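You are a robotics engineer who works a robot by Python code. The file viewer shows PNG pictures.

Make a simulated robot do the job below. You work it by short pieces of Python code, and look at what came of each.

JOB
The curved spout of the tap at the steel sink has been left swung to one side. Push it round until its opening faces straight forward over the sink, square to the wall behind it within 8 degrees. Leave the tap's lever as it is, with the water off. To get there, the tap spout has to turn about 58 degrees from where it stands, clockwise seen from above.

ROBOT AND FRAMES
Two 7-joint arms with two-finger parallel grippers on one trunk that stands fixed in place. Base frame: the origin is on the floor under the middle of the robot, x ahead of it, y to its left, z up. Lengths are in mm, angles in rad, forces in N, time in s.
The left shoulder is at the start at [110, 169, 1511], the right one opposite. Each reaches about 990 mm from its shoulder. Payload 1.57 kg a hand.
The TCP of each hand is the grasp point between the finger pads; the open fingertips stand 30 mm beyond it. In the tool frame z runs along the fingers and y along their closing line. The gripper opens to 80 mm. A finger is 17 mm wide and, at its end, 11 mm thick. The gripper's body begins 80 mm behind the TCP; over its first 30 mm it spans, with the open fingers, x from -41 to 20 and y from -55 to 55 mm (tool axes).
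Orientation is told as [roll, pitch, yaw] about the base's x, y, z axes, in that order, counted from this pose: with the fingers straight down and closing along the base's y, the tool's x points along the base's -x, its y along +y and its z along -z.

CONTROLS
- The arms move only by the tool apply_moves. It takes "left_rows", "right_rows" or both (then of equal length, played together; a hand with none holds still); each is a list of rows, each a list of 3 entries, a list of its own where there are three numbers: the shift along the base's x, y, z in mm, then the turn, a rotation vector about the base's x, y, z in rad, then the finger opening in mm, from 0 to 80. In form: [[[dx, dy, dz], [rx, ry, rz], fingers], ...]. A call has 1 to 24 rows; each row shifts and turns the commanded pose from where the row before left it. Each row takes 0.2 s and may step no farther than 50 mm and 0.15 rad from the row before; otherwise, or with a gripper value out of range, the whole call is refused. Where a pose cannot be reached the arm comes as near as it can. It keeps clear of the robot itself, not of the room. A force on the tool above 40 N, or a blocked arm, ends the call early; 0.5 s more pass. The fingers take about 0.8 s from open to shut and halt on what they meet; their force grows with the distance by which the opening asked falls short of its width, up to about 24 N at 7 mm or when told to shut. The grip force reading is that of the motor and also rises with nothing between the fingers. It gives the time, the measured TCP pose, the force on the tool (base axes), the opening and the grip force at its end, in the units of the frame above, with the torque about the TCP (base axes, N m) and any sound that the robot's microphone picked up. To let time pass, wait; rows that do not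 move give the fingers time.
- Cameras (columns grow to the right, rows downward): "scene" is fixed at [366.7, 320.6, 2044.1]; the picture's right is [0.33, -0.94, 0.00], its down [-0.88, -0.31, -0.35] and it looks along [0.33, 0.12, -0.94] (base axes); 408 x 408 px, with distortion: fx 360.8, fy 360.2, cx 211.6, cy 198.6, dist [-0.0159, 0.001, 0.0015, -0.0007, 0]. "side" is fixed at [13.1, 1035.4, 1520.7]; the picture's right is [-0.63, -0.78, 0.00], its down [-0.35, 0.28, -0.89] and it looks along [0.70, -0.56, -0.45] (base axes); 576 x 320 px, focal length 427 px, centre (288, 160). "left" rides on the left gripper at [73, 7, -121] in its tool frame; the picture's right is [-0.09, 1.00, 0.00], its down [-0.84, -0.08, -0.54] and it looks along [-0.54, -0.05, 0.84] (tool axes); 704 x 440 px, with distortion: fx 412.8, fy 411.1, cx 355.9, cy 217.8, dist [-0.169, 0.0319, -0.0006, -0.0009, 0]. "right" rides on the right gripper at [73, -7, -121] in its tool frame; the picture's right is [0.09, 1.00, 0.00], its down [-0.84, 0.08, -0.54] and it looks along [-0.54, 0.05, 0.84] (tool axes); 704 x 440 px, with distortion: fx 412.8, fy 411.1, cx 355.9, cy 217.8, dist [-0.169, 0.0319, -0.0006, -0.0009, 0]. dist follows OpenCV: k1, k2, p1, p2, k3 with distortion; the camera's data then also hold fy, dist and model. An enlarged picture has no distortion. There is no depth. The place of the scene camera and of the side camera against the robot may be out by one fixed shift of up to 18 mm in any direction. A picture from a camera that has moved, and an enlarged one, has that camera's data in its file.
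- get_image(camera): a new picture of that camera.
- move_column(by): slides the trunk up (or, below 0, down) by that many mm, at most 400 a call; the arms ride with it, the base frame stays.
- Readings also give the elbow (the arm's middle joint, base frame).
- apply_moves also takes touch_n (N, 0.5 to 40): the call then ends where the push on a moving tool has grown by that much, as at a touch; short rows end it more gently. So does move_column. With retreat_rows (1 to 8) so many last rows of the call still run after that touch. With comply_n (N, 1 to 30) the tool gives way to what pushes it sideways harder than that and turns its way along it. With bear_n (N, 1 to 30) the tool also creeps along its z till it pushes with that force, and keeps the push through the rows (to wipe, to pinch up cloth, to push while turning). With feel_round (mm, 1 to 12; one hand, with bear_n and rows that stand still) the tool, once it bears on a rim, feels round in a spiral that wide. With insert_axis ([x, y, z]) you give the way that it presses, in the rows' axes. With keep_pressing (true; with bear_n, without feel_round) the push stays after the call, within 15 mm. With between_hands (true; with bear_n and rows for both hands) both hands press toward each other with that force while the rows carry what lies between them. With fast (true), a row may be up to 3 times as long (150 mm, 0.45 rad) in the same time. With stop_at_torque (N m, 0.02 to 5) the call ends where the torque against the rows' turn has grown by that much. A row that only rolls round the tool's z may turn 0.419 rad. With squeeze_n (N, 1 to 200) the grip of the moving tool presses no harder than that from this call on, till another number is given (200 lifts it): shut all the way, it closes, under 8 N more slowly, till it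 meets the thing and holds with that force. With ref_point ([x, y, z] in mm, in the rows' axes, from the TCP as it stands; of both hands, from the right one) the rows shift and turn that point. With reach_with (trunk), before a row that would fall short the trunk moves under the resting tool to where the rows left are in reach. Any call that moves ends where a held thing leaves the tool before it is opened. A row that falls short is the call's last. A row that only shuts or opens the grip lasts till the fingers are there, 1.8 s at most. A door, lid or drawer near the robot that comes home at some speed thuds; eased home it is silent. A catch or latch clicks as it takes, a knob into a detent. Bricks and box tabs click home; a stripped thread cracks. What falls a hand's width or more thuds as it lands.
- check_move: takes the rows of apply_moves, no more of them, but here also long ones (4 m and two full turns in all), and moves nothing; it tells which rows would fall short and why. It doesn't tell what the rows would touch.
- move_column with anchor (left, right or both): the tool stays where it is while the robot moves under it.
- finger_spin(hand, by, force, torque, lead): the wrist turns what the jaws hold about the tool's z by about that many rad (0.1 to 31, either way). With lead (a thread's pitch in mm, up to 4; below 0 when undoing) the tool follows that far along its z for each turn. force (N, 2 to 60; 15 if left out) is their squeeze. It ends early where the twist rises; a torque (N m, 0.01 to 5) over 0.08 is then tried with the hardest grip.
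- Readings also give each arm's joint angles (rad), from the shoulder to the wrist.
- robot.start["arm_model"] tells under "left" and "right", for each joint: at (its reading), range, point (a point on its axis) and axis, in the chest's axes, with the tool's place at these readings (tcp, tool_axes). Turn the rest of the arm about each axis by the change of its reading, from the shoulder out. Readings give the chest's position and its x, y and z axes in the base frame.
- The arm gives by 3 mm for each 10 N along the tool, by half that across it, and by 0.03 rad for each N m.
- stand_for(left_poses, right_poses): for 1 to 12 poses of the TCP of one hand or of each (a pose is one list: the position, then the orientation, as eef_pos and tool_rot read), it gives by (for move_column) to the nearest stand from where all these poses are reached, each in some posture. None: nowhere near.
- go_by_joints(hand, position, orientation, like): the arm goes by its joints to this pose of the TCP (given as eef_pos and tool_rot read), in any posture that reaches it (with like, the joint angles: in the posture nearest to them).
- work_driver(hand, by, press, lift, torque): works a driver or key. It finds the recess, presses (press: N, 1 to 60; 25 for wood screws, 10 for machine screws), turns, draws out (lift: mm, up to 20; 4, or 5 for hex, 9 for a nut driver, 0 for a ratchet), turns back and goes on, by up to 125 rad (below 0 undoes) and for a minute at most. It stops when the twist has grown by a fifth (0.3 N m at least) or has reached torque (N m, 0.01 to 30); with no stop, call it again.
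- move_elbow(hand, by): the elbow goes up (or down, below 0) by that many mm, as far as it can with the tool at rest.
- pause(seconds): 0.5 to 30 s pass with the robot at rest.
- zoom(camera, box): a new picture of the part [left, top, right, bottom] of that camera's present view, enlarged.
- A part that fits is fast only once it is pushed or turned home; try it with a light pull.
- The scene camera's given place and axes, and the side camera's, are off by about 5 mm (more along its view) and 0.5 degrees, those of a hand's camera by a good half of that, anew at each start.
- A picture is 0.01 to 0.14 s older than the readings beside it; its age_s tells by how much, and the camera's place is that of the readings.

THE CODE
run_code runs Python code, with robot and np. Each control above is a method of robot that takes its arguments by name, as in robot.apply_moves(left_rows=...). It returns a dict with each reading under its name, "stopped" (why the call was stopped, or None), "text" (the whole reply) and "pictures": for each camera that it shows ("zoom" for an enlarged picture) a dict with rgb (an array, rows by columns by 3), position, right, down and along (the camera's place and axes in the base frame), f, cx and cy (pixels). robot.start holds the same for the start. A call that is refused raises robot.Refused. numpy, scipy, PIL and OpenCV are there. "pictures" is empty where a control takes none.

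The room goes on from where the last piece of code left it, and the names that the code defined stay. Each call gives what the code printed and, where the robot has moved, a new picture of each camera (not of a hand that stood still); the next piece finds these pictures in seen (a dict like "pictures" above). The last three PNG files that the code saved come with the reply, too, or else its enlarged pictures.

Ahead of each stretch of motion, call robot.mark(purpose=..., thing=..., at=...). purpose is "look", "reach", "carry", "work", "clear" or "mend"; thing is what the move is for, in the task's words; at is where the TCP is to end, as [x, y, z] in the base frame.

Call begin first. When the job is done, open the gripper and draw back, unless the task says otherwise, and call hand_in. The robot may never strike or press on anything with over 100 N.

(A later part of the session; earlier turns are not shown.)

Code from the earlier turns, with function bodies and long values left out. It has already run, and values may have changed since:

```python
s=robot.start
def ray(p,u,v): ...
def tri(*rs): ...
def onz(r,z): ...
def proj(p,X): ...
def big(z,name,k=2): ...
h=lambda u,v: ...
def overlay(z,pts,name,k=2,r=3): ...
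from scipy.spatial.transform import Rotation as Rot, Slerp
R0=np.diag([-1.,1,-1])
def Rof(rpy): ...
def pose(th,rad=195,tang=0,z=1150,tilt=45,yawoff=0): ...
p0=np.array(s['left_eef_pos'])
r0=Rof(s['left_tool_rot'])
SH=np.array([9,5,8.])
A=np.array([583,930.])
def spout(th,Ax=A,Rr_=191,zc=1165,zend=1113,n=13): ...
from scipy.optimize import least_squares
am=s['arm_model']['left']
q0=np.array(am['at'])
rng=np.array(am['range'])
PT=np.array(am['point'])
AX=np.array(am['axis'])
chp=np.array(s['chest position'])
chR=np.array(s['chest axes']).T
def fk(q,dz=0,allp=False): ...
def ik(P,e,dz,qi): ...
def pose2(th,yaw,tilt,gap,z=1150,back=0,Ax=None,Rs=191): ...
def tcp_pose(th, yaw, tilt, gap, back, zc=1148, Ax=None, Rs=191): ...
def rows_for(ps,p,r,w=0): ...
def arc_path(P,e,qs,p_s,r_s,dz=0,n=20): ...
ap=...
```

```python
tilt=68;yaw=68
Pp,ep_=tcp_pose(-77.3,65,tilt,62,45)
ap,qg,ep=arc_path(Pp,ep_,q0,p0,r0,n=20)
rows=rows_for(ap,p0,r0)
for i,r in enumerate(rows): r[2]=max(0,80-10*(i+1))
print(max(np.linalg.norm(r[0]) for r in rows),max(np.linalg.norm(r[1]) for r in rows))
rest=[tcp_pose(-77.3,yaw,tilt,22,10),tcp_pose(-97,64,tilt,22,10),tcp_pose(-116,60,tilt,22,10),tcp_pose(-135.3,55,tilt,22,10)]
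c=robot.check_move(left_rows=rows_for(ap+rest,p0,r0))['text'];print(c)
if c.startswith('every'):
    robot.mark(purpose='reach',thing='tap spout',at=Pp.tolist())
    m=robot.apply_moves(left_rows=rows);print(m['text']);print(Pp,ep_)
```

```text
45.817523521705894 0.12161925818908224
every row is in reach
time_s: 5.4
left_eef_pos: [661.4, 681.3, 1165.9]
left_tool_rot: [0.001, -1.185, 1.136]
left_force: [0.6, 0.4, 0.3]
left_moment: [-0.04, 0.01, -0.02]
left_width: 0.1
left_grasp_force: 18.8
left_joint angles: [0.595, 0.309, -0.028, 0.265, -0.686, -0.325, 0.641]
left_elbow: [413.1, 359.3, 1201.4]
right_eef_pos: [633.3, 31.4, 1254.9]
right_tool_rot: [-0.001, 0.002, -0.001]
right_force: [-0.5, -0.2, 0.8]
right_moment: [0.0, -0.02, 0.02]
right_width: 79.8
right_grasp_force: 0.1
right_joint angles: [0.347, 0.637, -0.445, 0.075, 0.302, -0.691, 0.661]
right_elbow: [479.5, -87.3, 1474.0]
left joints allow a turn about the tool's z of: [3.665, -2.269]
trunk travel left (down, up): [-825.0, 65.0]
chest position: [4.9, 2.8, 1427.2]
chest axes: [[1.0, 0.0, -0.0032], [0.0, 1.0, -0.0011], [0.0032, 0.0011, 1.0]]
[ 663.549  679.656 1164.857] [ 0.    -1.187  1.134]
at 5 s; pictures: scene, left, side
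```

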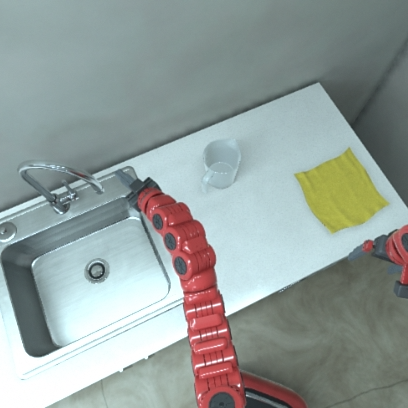

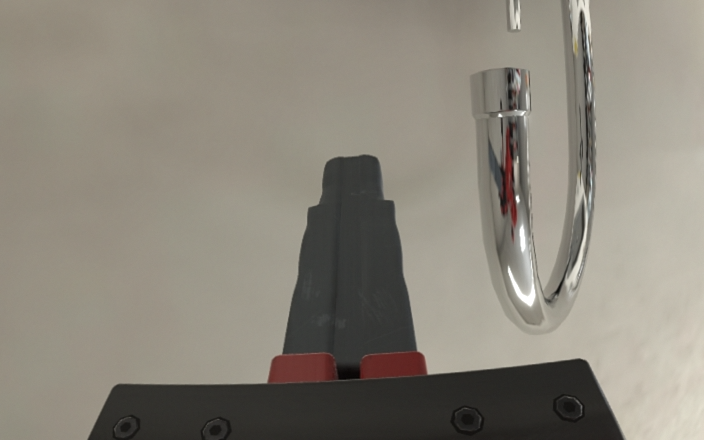

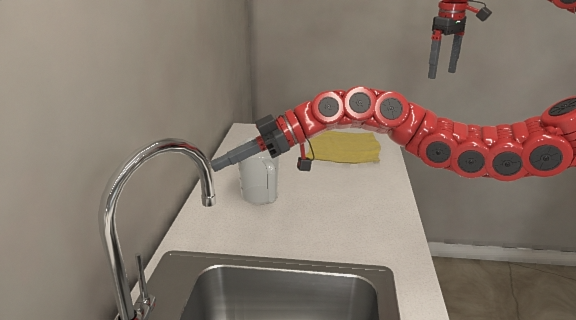

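```python
P=np.array(m['left_eef_pos']);Rt=Rof(m['left_tool_rot']).as_matrix()@R0
fing=np.array([P+Rt@np.array([x,y,z]) for x in (-8.5,8.5) for y in (-11,11) for z in (0,30)])
overlay(seen['left'],np.r_[spout(-77.3),fing],'o1.png')
za=robot.zoom(camera='scene',box=[75,150,155,230])['pictures']['zoom']
zb=robot.zoom(camera='side',box=[150,125,312,215])['pictures']['zoom']
overlay(za,np.r_[spout(-77.3),fing]-SH,'o2.png');overlay(zb,np.r_[spout(-77.3),fing]-SH,'o3.png')
```

```text
at 5 s; pictures: o1.png, o2.png, o3.png
```

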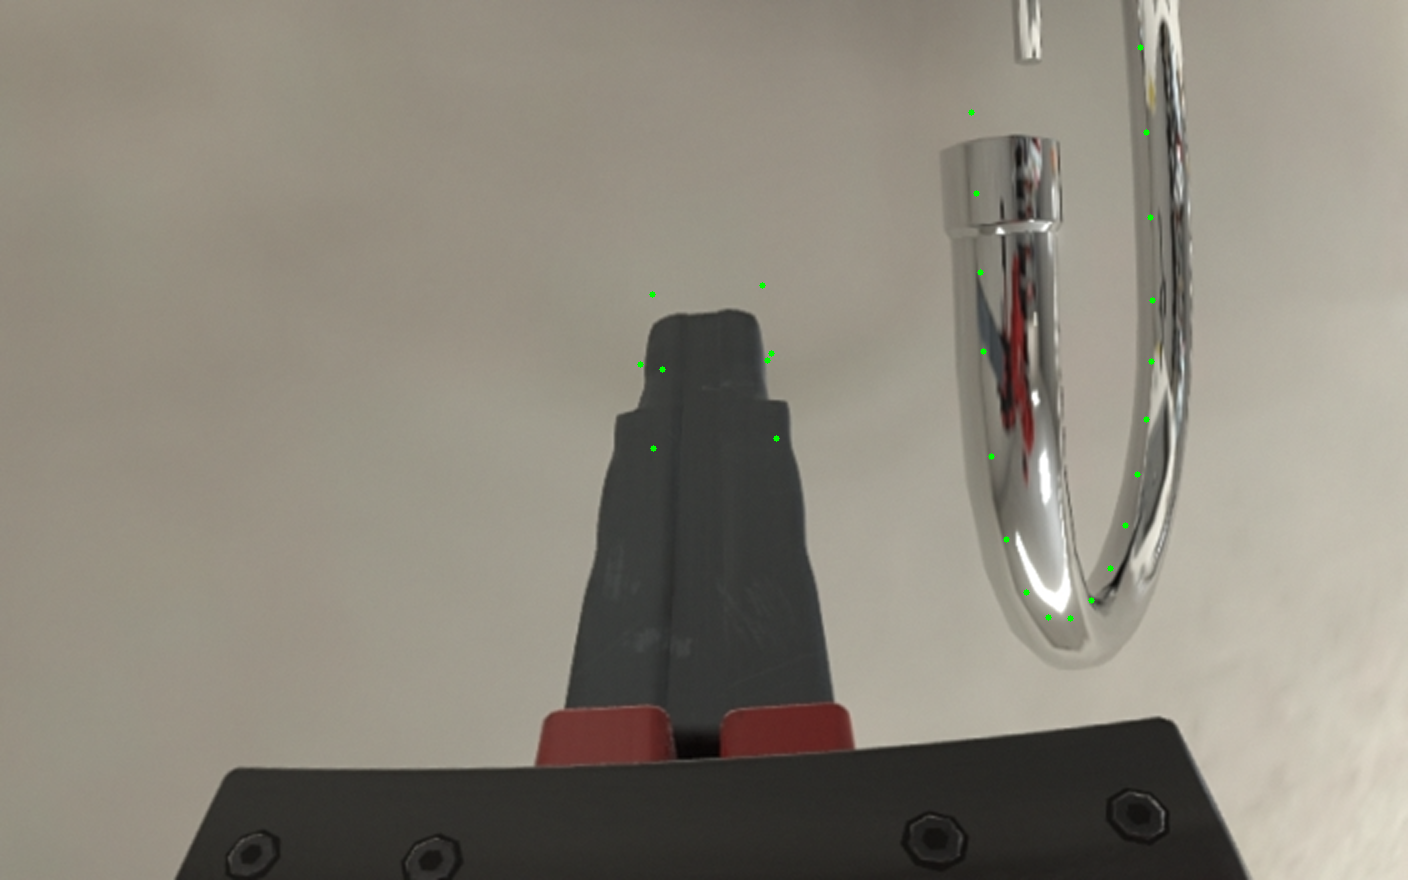

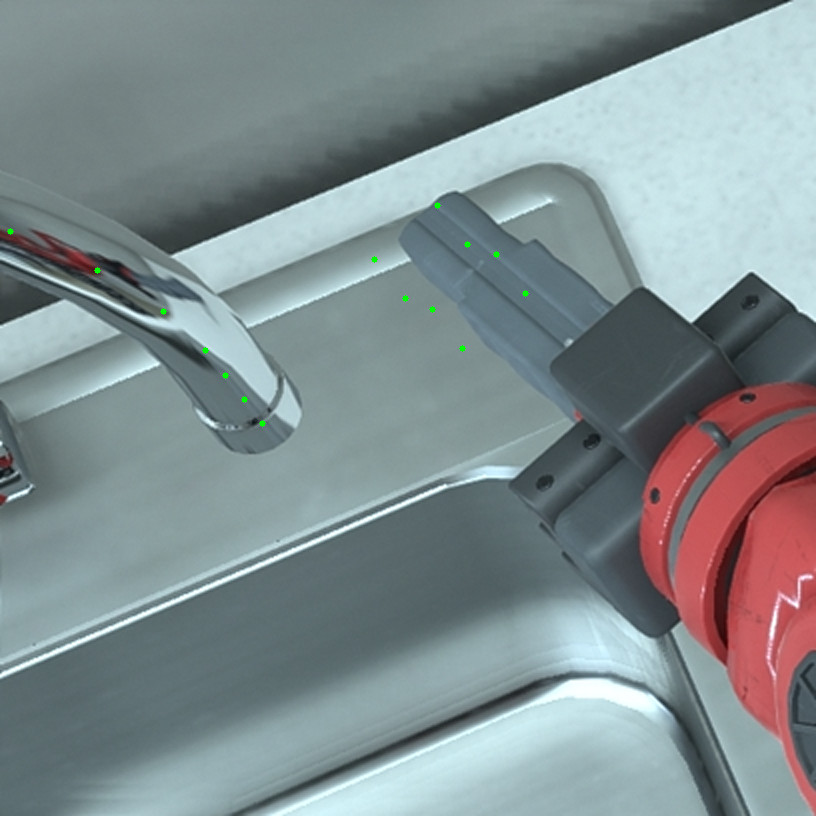

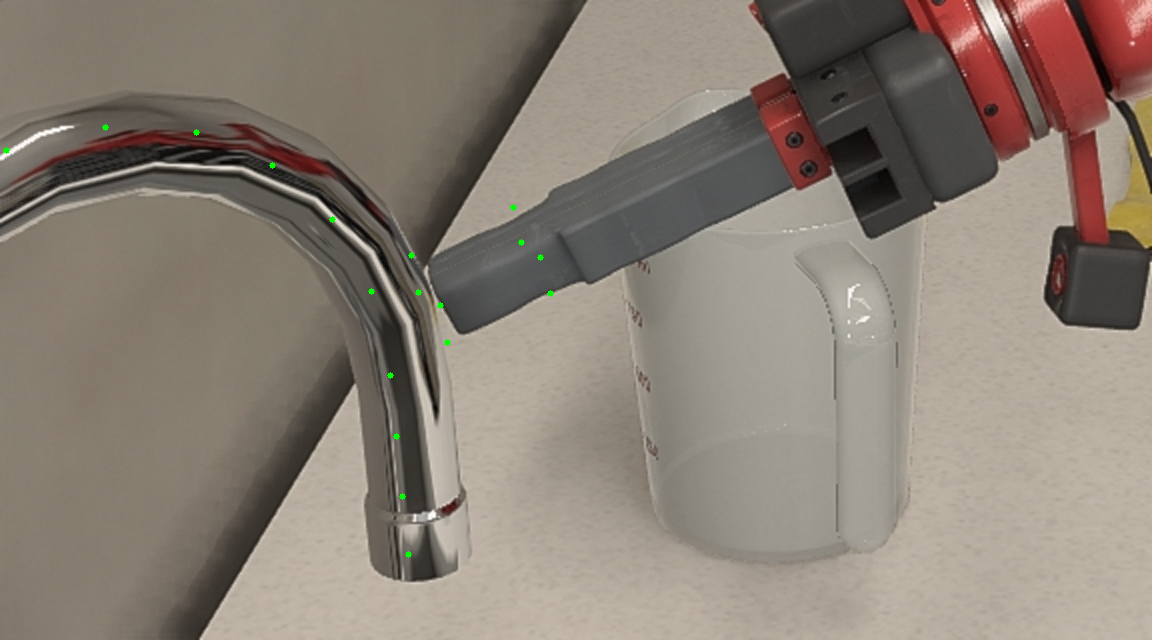

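```python
A=np.array([578,933.]);ZC=1153
Pc,ec=tcp_pose(-77.3,68,tilt,27,12,zc=ZC)
sm=lambda u:3*u**2-2*u**3
ps=[(Pp+(Pc-Pp)*sm(a),ep_+(ec-ep_)*sm(a)) for a in np.linspace(0,1,6)[1:]]
rows1=rows_for(ps,Pp,Rof(ep_))
u=np.linspace(0,1,23)[1:];u=0.4*u+0.6*sm(u)
push=[tcp_pose(-77.3-58*a,68-18*a,tilt,23+4*max(0,1-a/0.06),12,zc=ZC) for a in u]
c=robot.check_move(left_rows=rows_for(ps+push[1::2],Pp,Rof(ep_)))['text'];print(c)
if c.startswith('every'):
    robot.mark(purpose='reach',thing='tap spout',at=Pc.tolist())
    m=robot.apply_moves(left_rows=rows1);print(m['stopped'],m['left_eef_pos'],Pc,m['left_tool_rot'],ec,m['left_force'])
    if m['stopped'] is None and np.linalg.norm(np.array(m['left_eef_pos'])-Pc)<6 and np.linalg.norm(m['left_force'])<6:
        robot.mark(purpose='work',thing='tap spout',at=push[-1][0].tolist())
        m=robot.apply_moves(left_rows=rows_for(push,Pc,Rof(ec)),touch_n=20);print(m['text']);print(push[-1])
```

```text
every row is in reach
None [638.5, 727.6, 1158.8] [ 640.857  726.242 1157.495] [-0.008, -1.187, 1.193] [ 0.    -1.187  1.187] [-0.3, -0.2, -0.6]
time_s: 15.4
left_eef_pos: [451.0, 775.3, 1159.3]
left_tool_rot: [-0.001, -1.185, 0.876]
left_force: [0.5, -0.4, 0.8]
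left_moment: [-0.02, 0.03, 0.02]
left_width: 0.1
left_grasp_force: 18.6
left_joint angles: [1.206, 0.209, -0.038, 0.403, 0.271, -0.367, -0.293]
left_elbow: [229.7, 441.7, 1156.0]
right_eef_pos: [633.4, 31.5, 1254.8]
right_tool_rot: [-0.001, 0.002, -0.001]
right_force: [-1.1, 0.7, 0.6]
right_moment: [-0.01, 0.0, -0.01]
right_width: 79.8
right_grasp_force: 0.1
right_joint angles: [0.344, 0.639, -0.442, 0.073, 0.302, -0.689, 0.658]
right_elbow: [479.5, -87.3, 1474.0]
left joints allow a turn about the tool's z of: [2.967, -3.665]
trunk travel left (down, up): [-825.0, 65.0]
chest position: [4.5, 2.6, 1425.5]
chest axes: [[1.0, 0.0, -0.0027], [0.0, 1.0, -0.0015], [0.0027, 0.0015, 1.0]]
(array([ 452.705,  775.344, 1157.495]), array([ 0.   , -1.187,  0.873]))
at 15 s; pictures: scene, left, side
```

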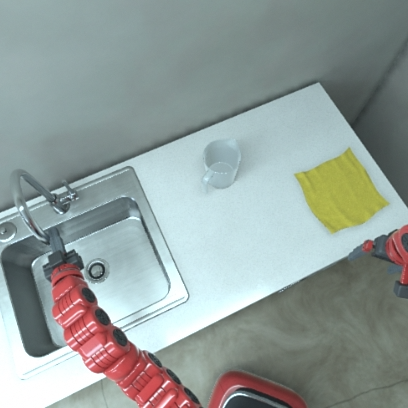

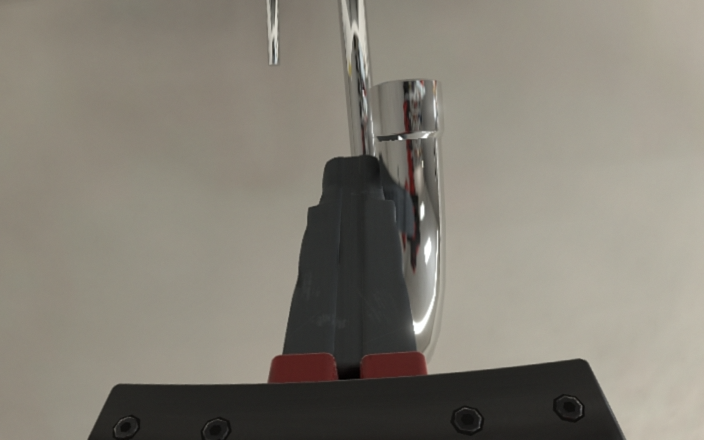

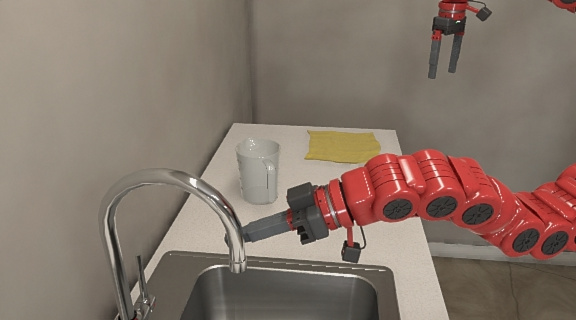

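```python
print(m['stopped'])
Af=np.array([583,930.])
za=robot.zoom(camera='scene',box=[0,160,100,260])['pictures']['zoom']
zb=robot.zoom(camera='side',box=[40,160,328,320])['pictures']['zoom']
pts=np.r_[spout(-135.3,Ax=Af),spout(-127.3,Ax=Af)[-1:],spout(-143.3,Ax=Af)[-1:]]-SH
overlay(za,pts,'o2.png');overlay(zb,pts,'o3.png')
```

```text
None
at 15 s; pictures: o2.png, o3.png
```

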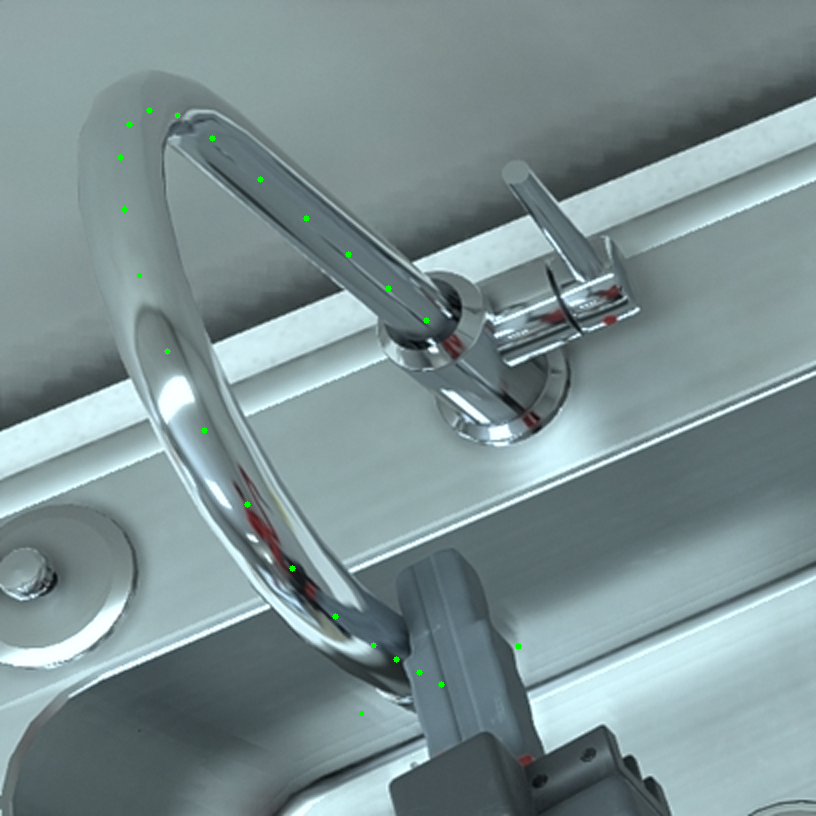

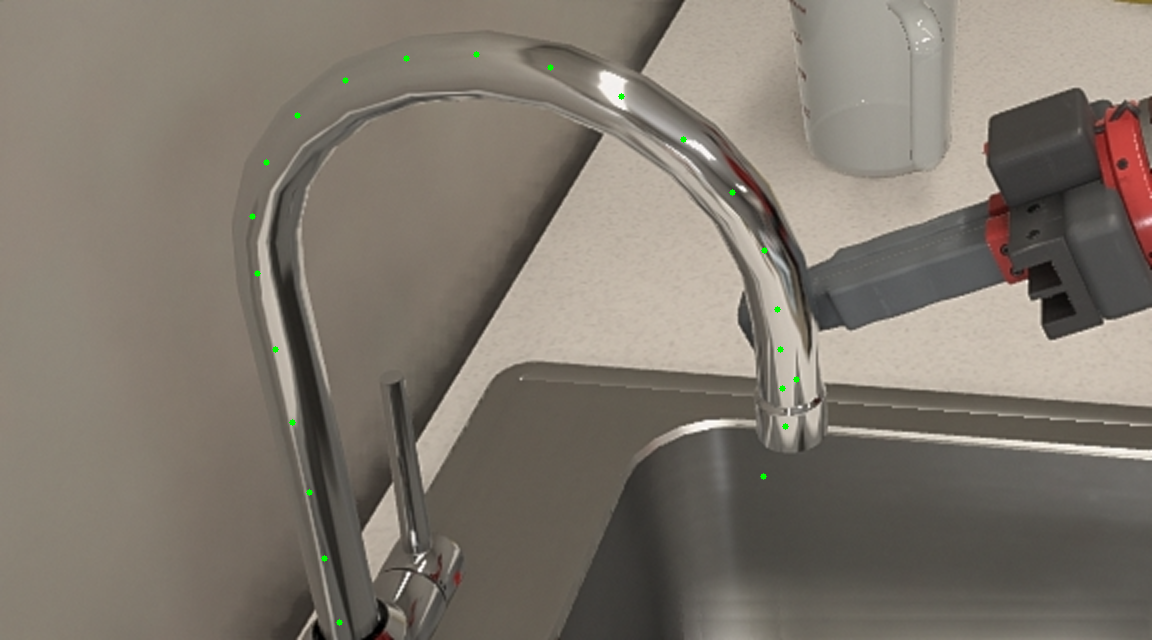

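```python
Pe,ee=push[-1]
y=ee[2];f=np.array([np.cos(y),np.sin(y),0]);rt=np.array([np.sin(y),-np.cos(y),0])
ps=[]
for a in np.linspace(0,1,11)[1:]:
    b=sm(a)
    ps.append((Pe+rt*70*(0.5*a+0.5*b)-f*85*b+np.array([0,0,60])*b,ee+np.array([0,0.2,-0.1])*b))
rows=rows_for(ps,Pe,Rof(ee))
for i,w in zip(range(5,10),(16,36,56,72,80)): rows[i][2]=w
c=robot.check_move(left_rows=rows)['text'];print(c)
if c.startswith('every'):
    robot.mark(purpose='clear',thing='tap spout',at=ps[-1][0].tolist())
    m=robot.apply_moves(left_rows=rows);print(m['stopped'],m['left_eef_pos'],m['left_width'],m['left_force'])
    za=robot.zoom(camera='scene',box=[0,160,100,260])['pictures']['zoom']
    zb=robot.zoom(camera='side',box=[40,160,328,320])['pictures']['zoom']
    overlay(za,pts,'o2.png');overlay(zb,pts,'o3.png')
    zc=robot.zoom(camera='side',box=[80,245,215,320])['pictures']['zoom'];big(zc,'o4.png')
```

```text
every row is in reach
None [450.3, 664.5, 1218.3] 80.2 [0.0, 0.4, 0.2]
at 18 s; pictures: scene, left, side, o2.png, o3.png, o4.png
```

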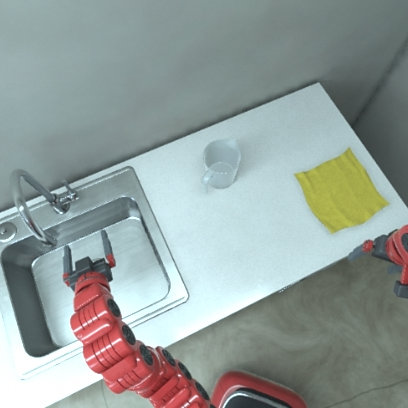

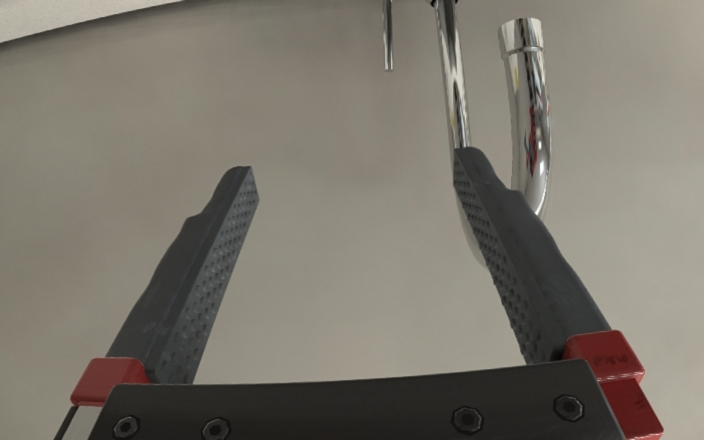

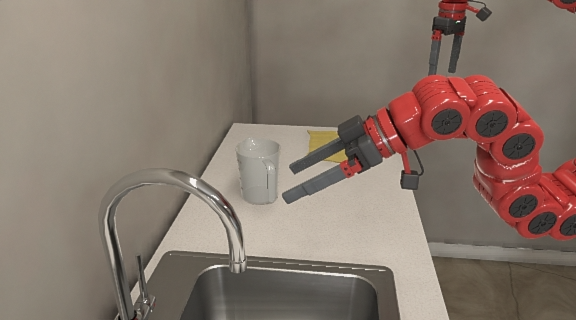

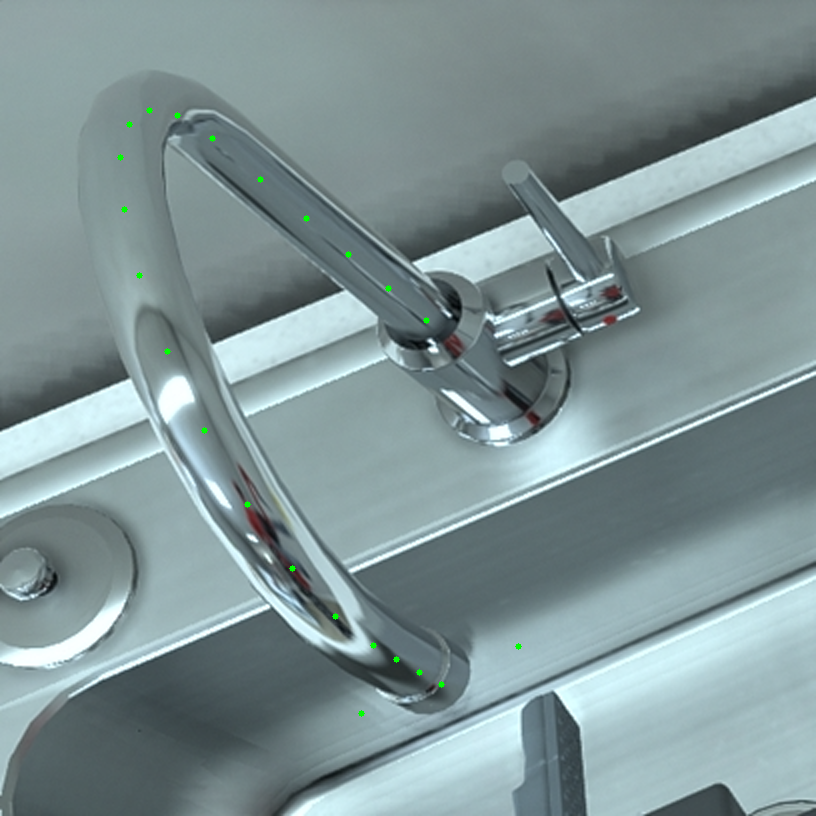

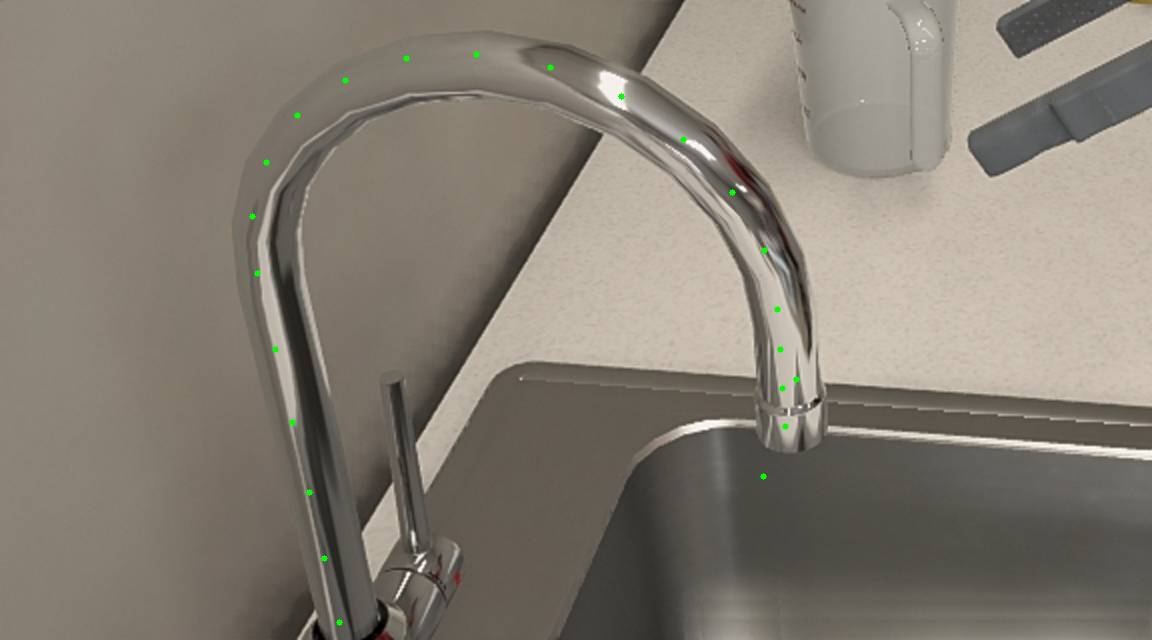

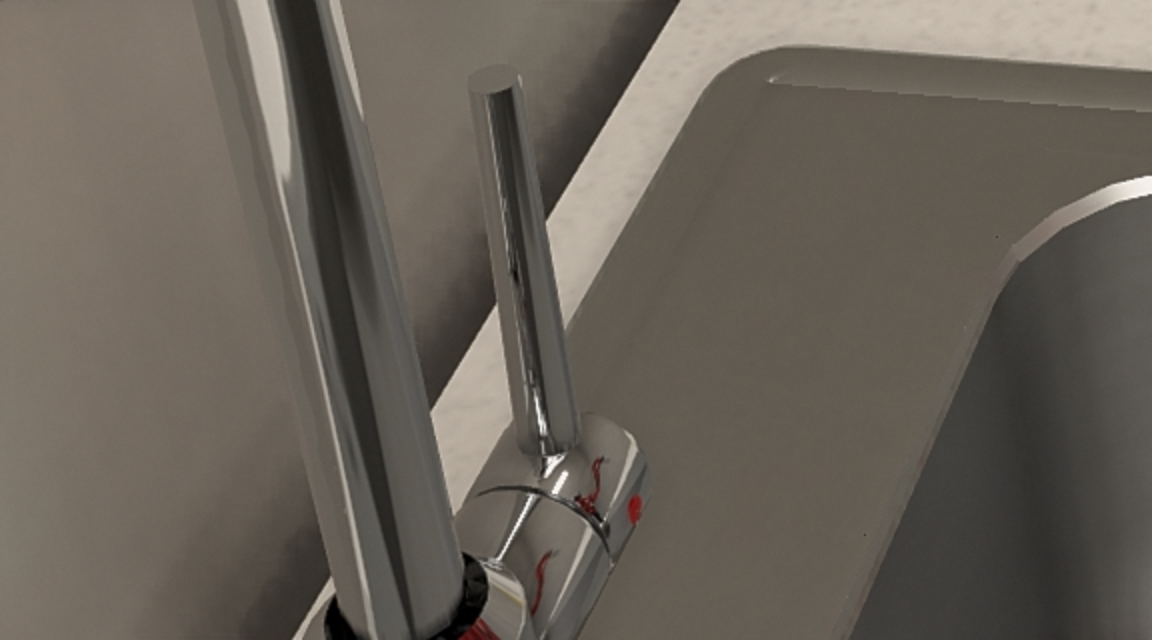

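Request:
hand_in()

```text
Handed in.
```

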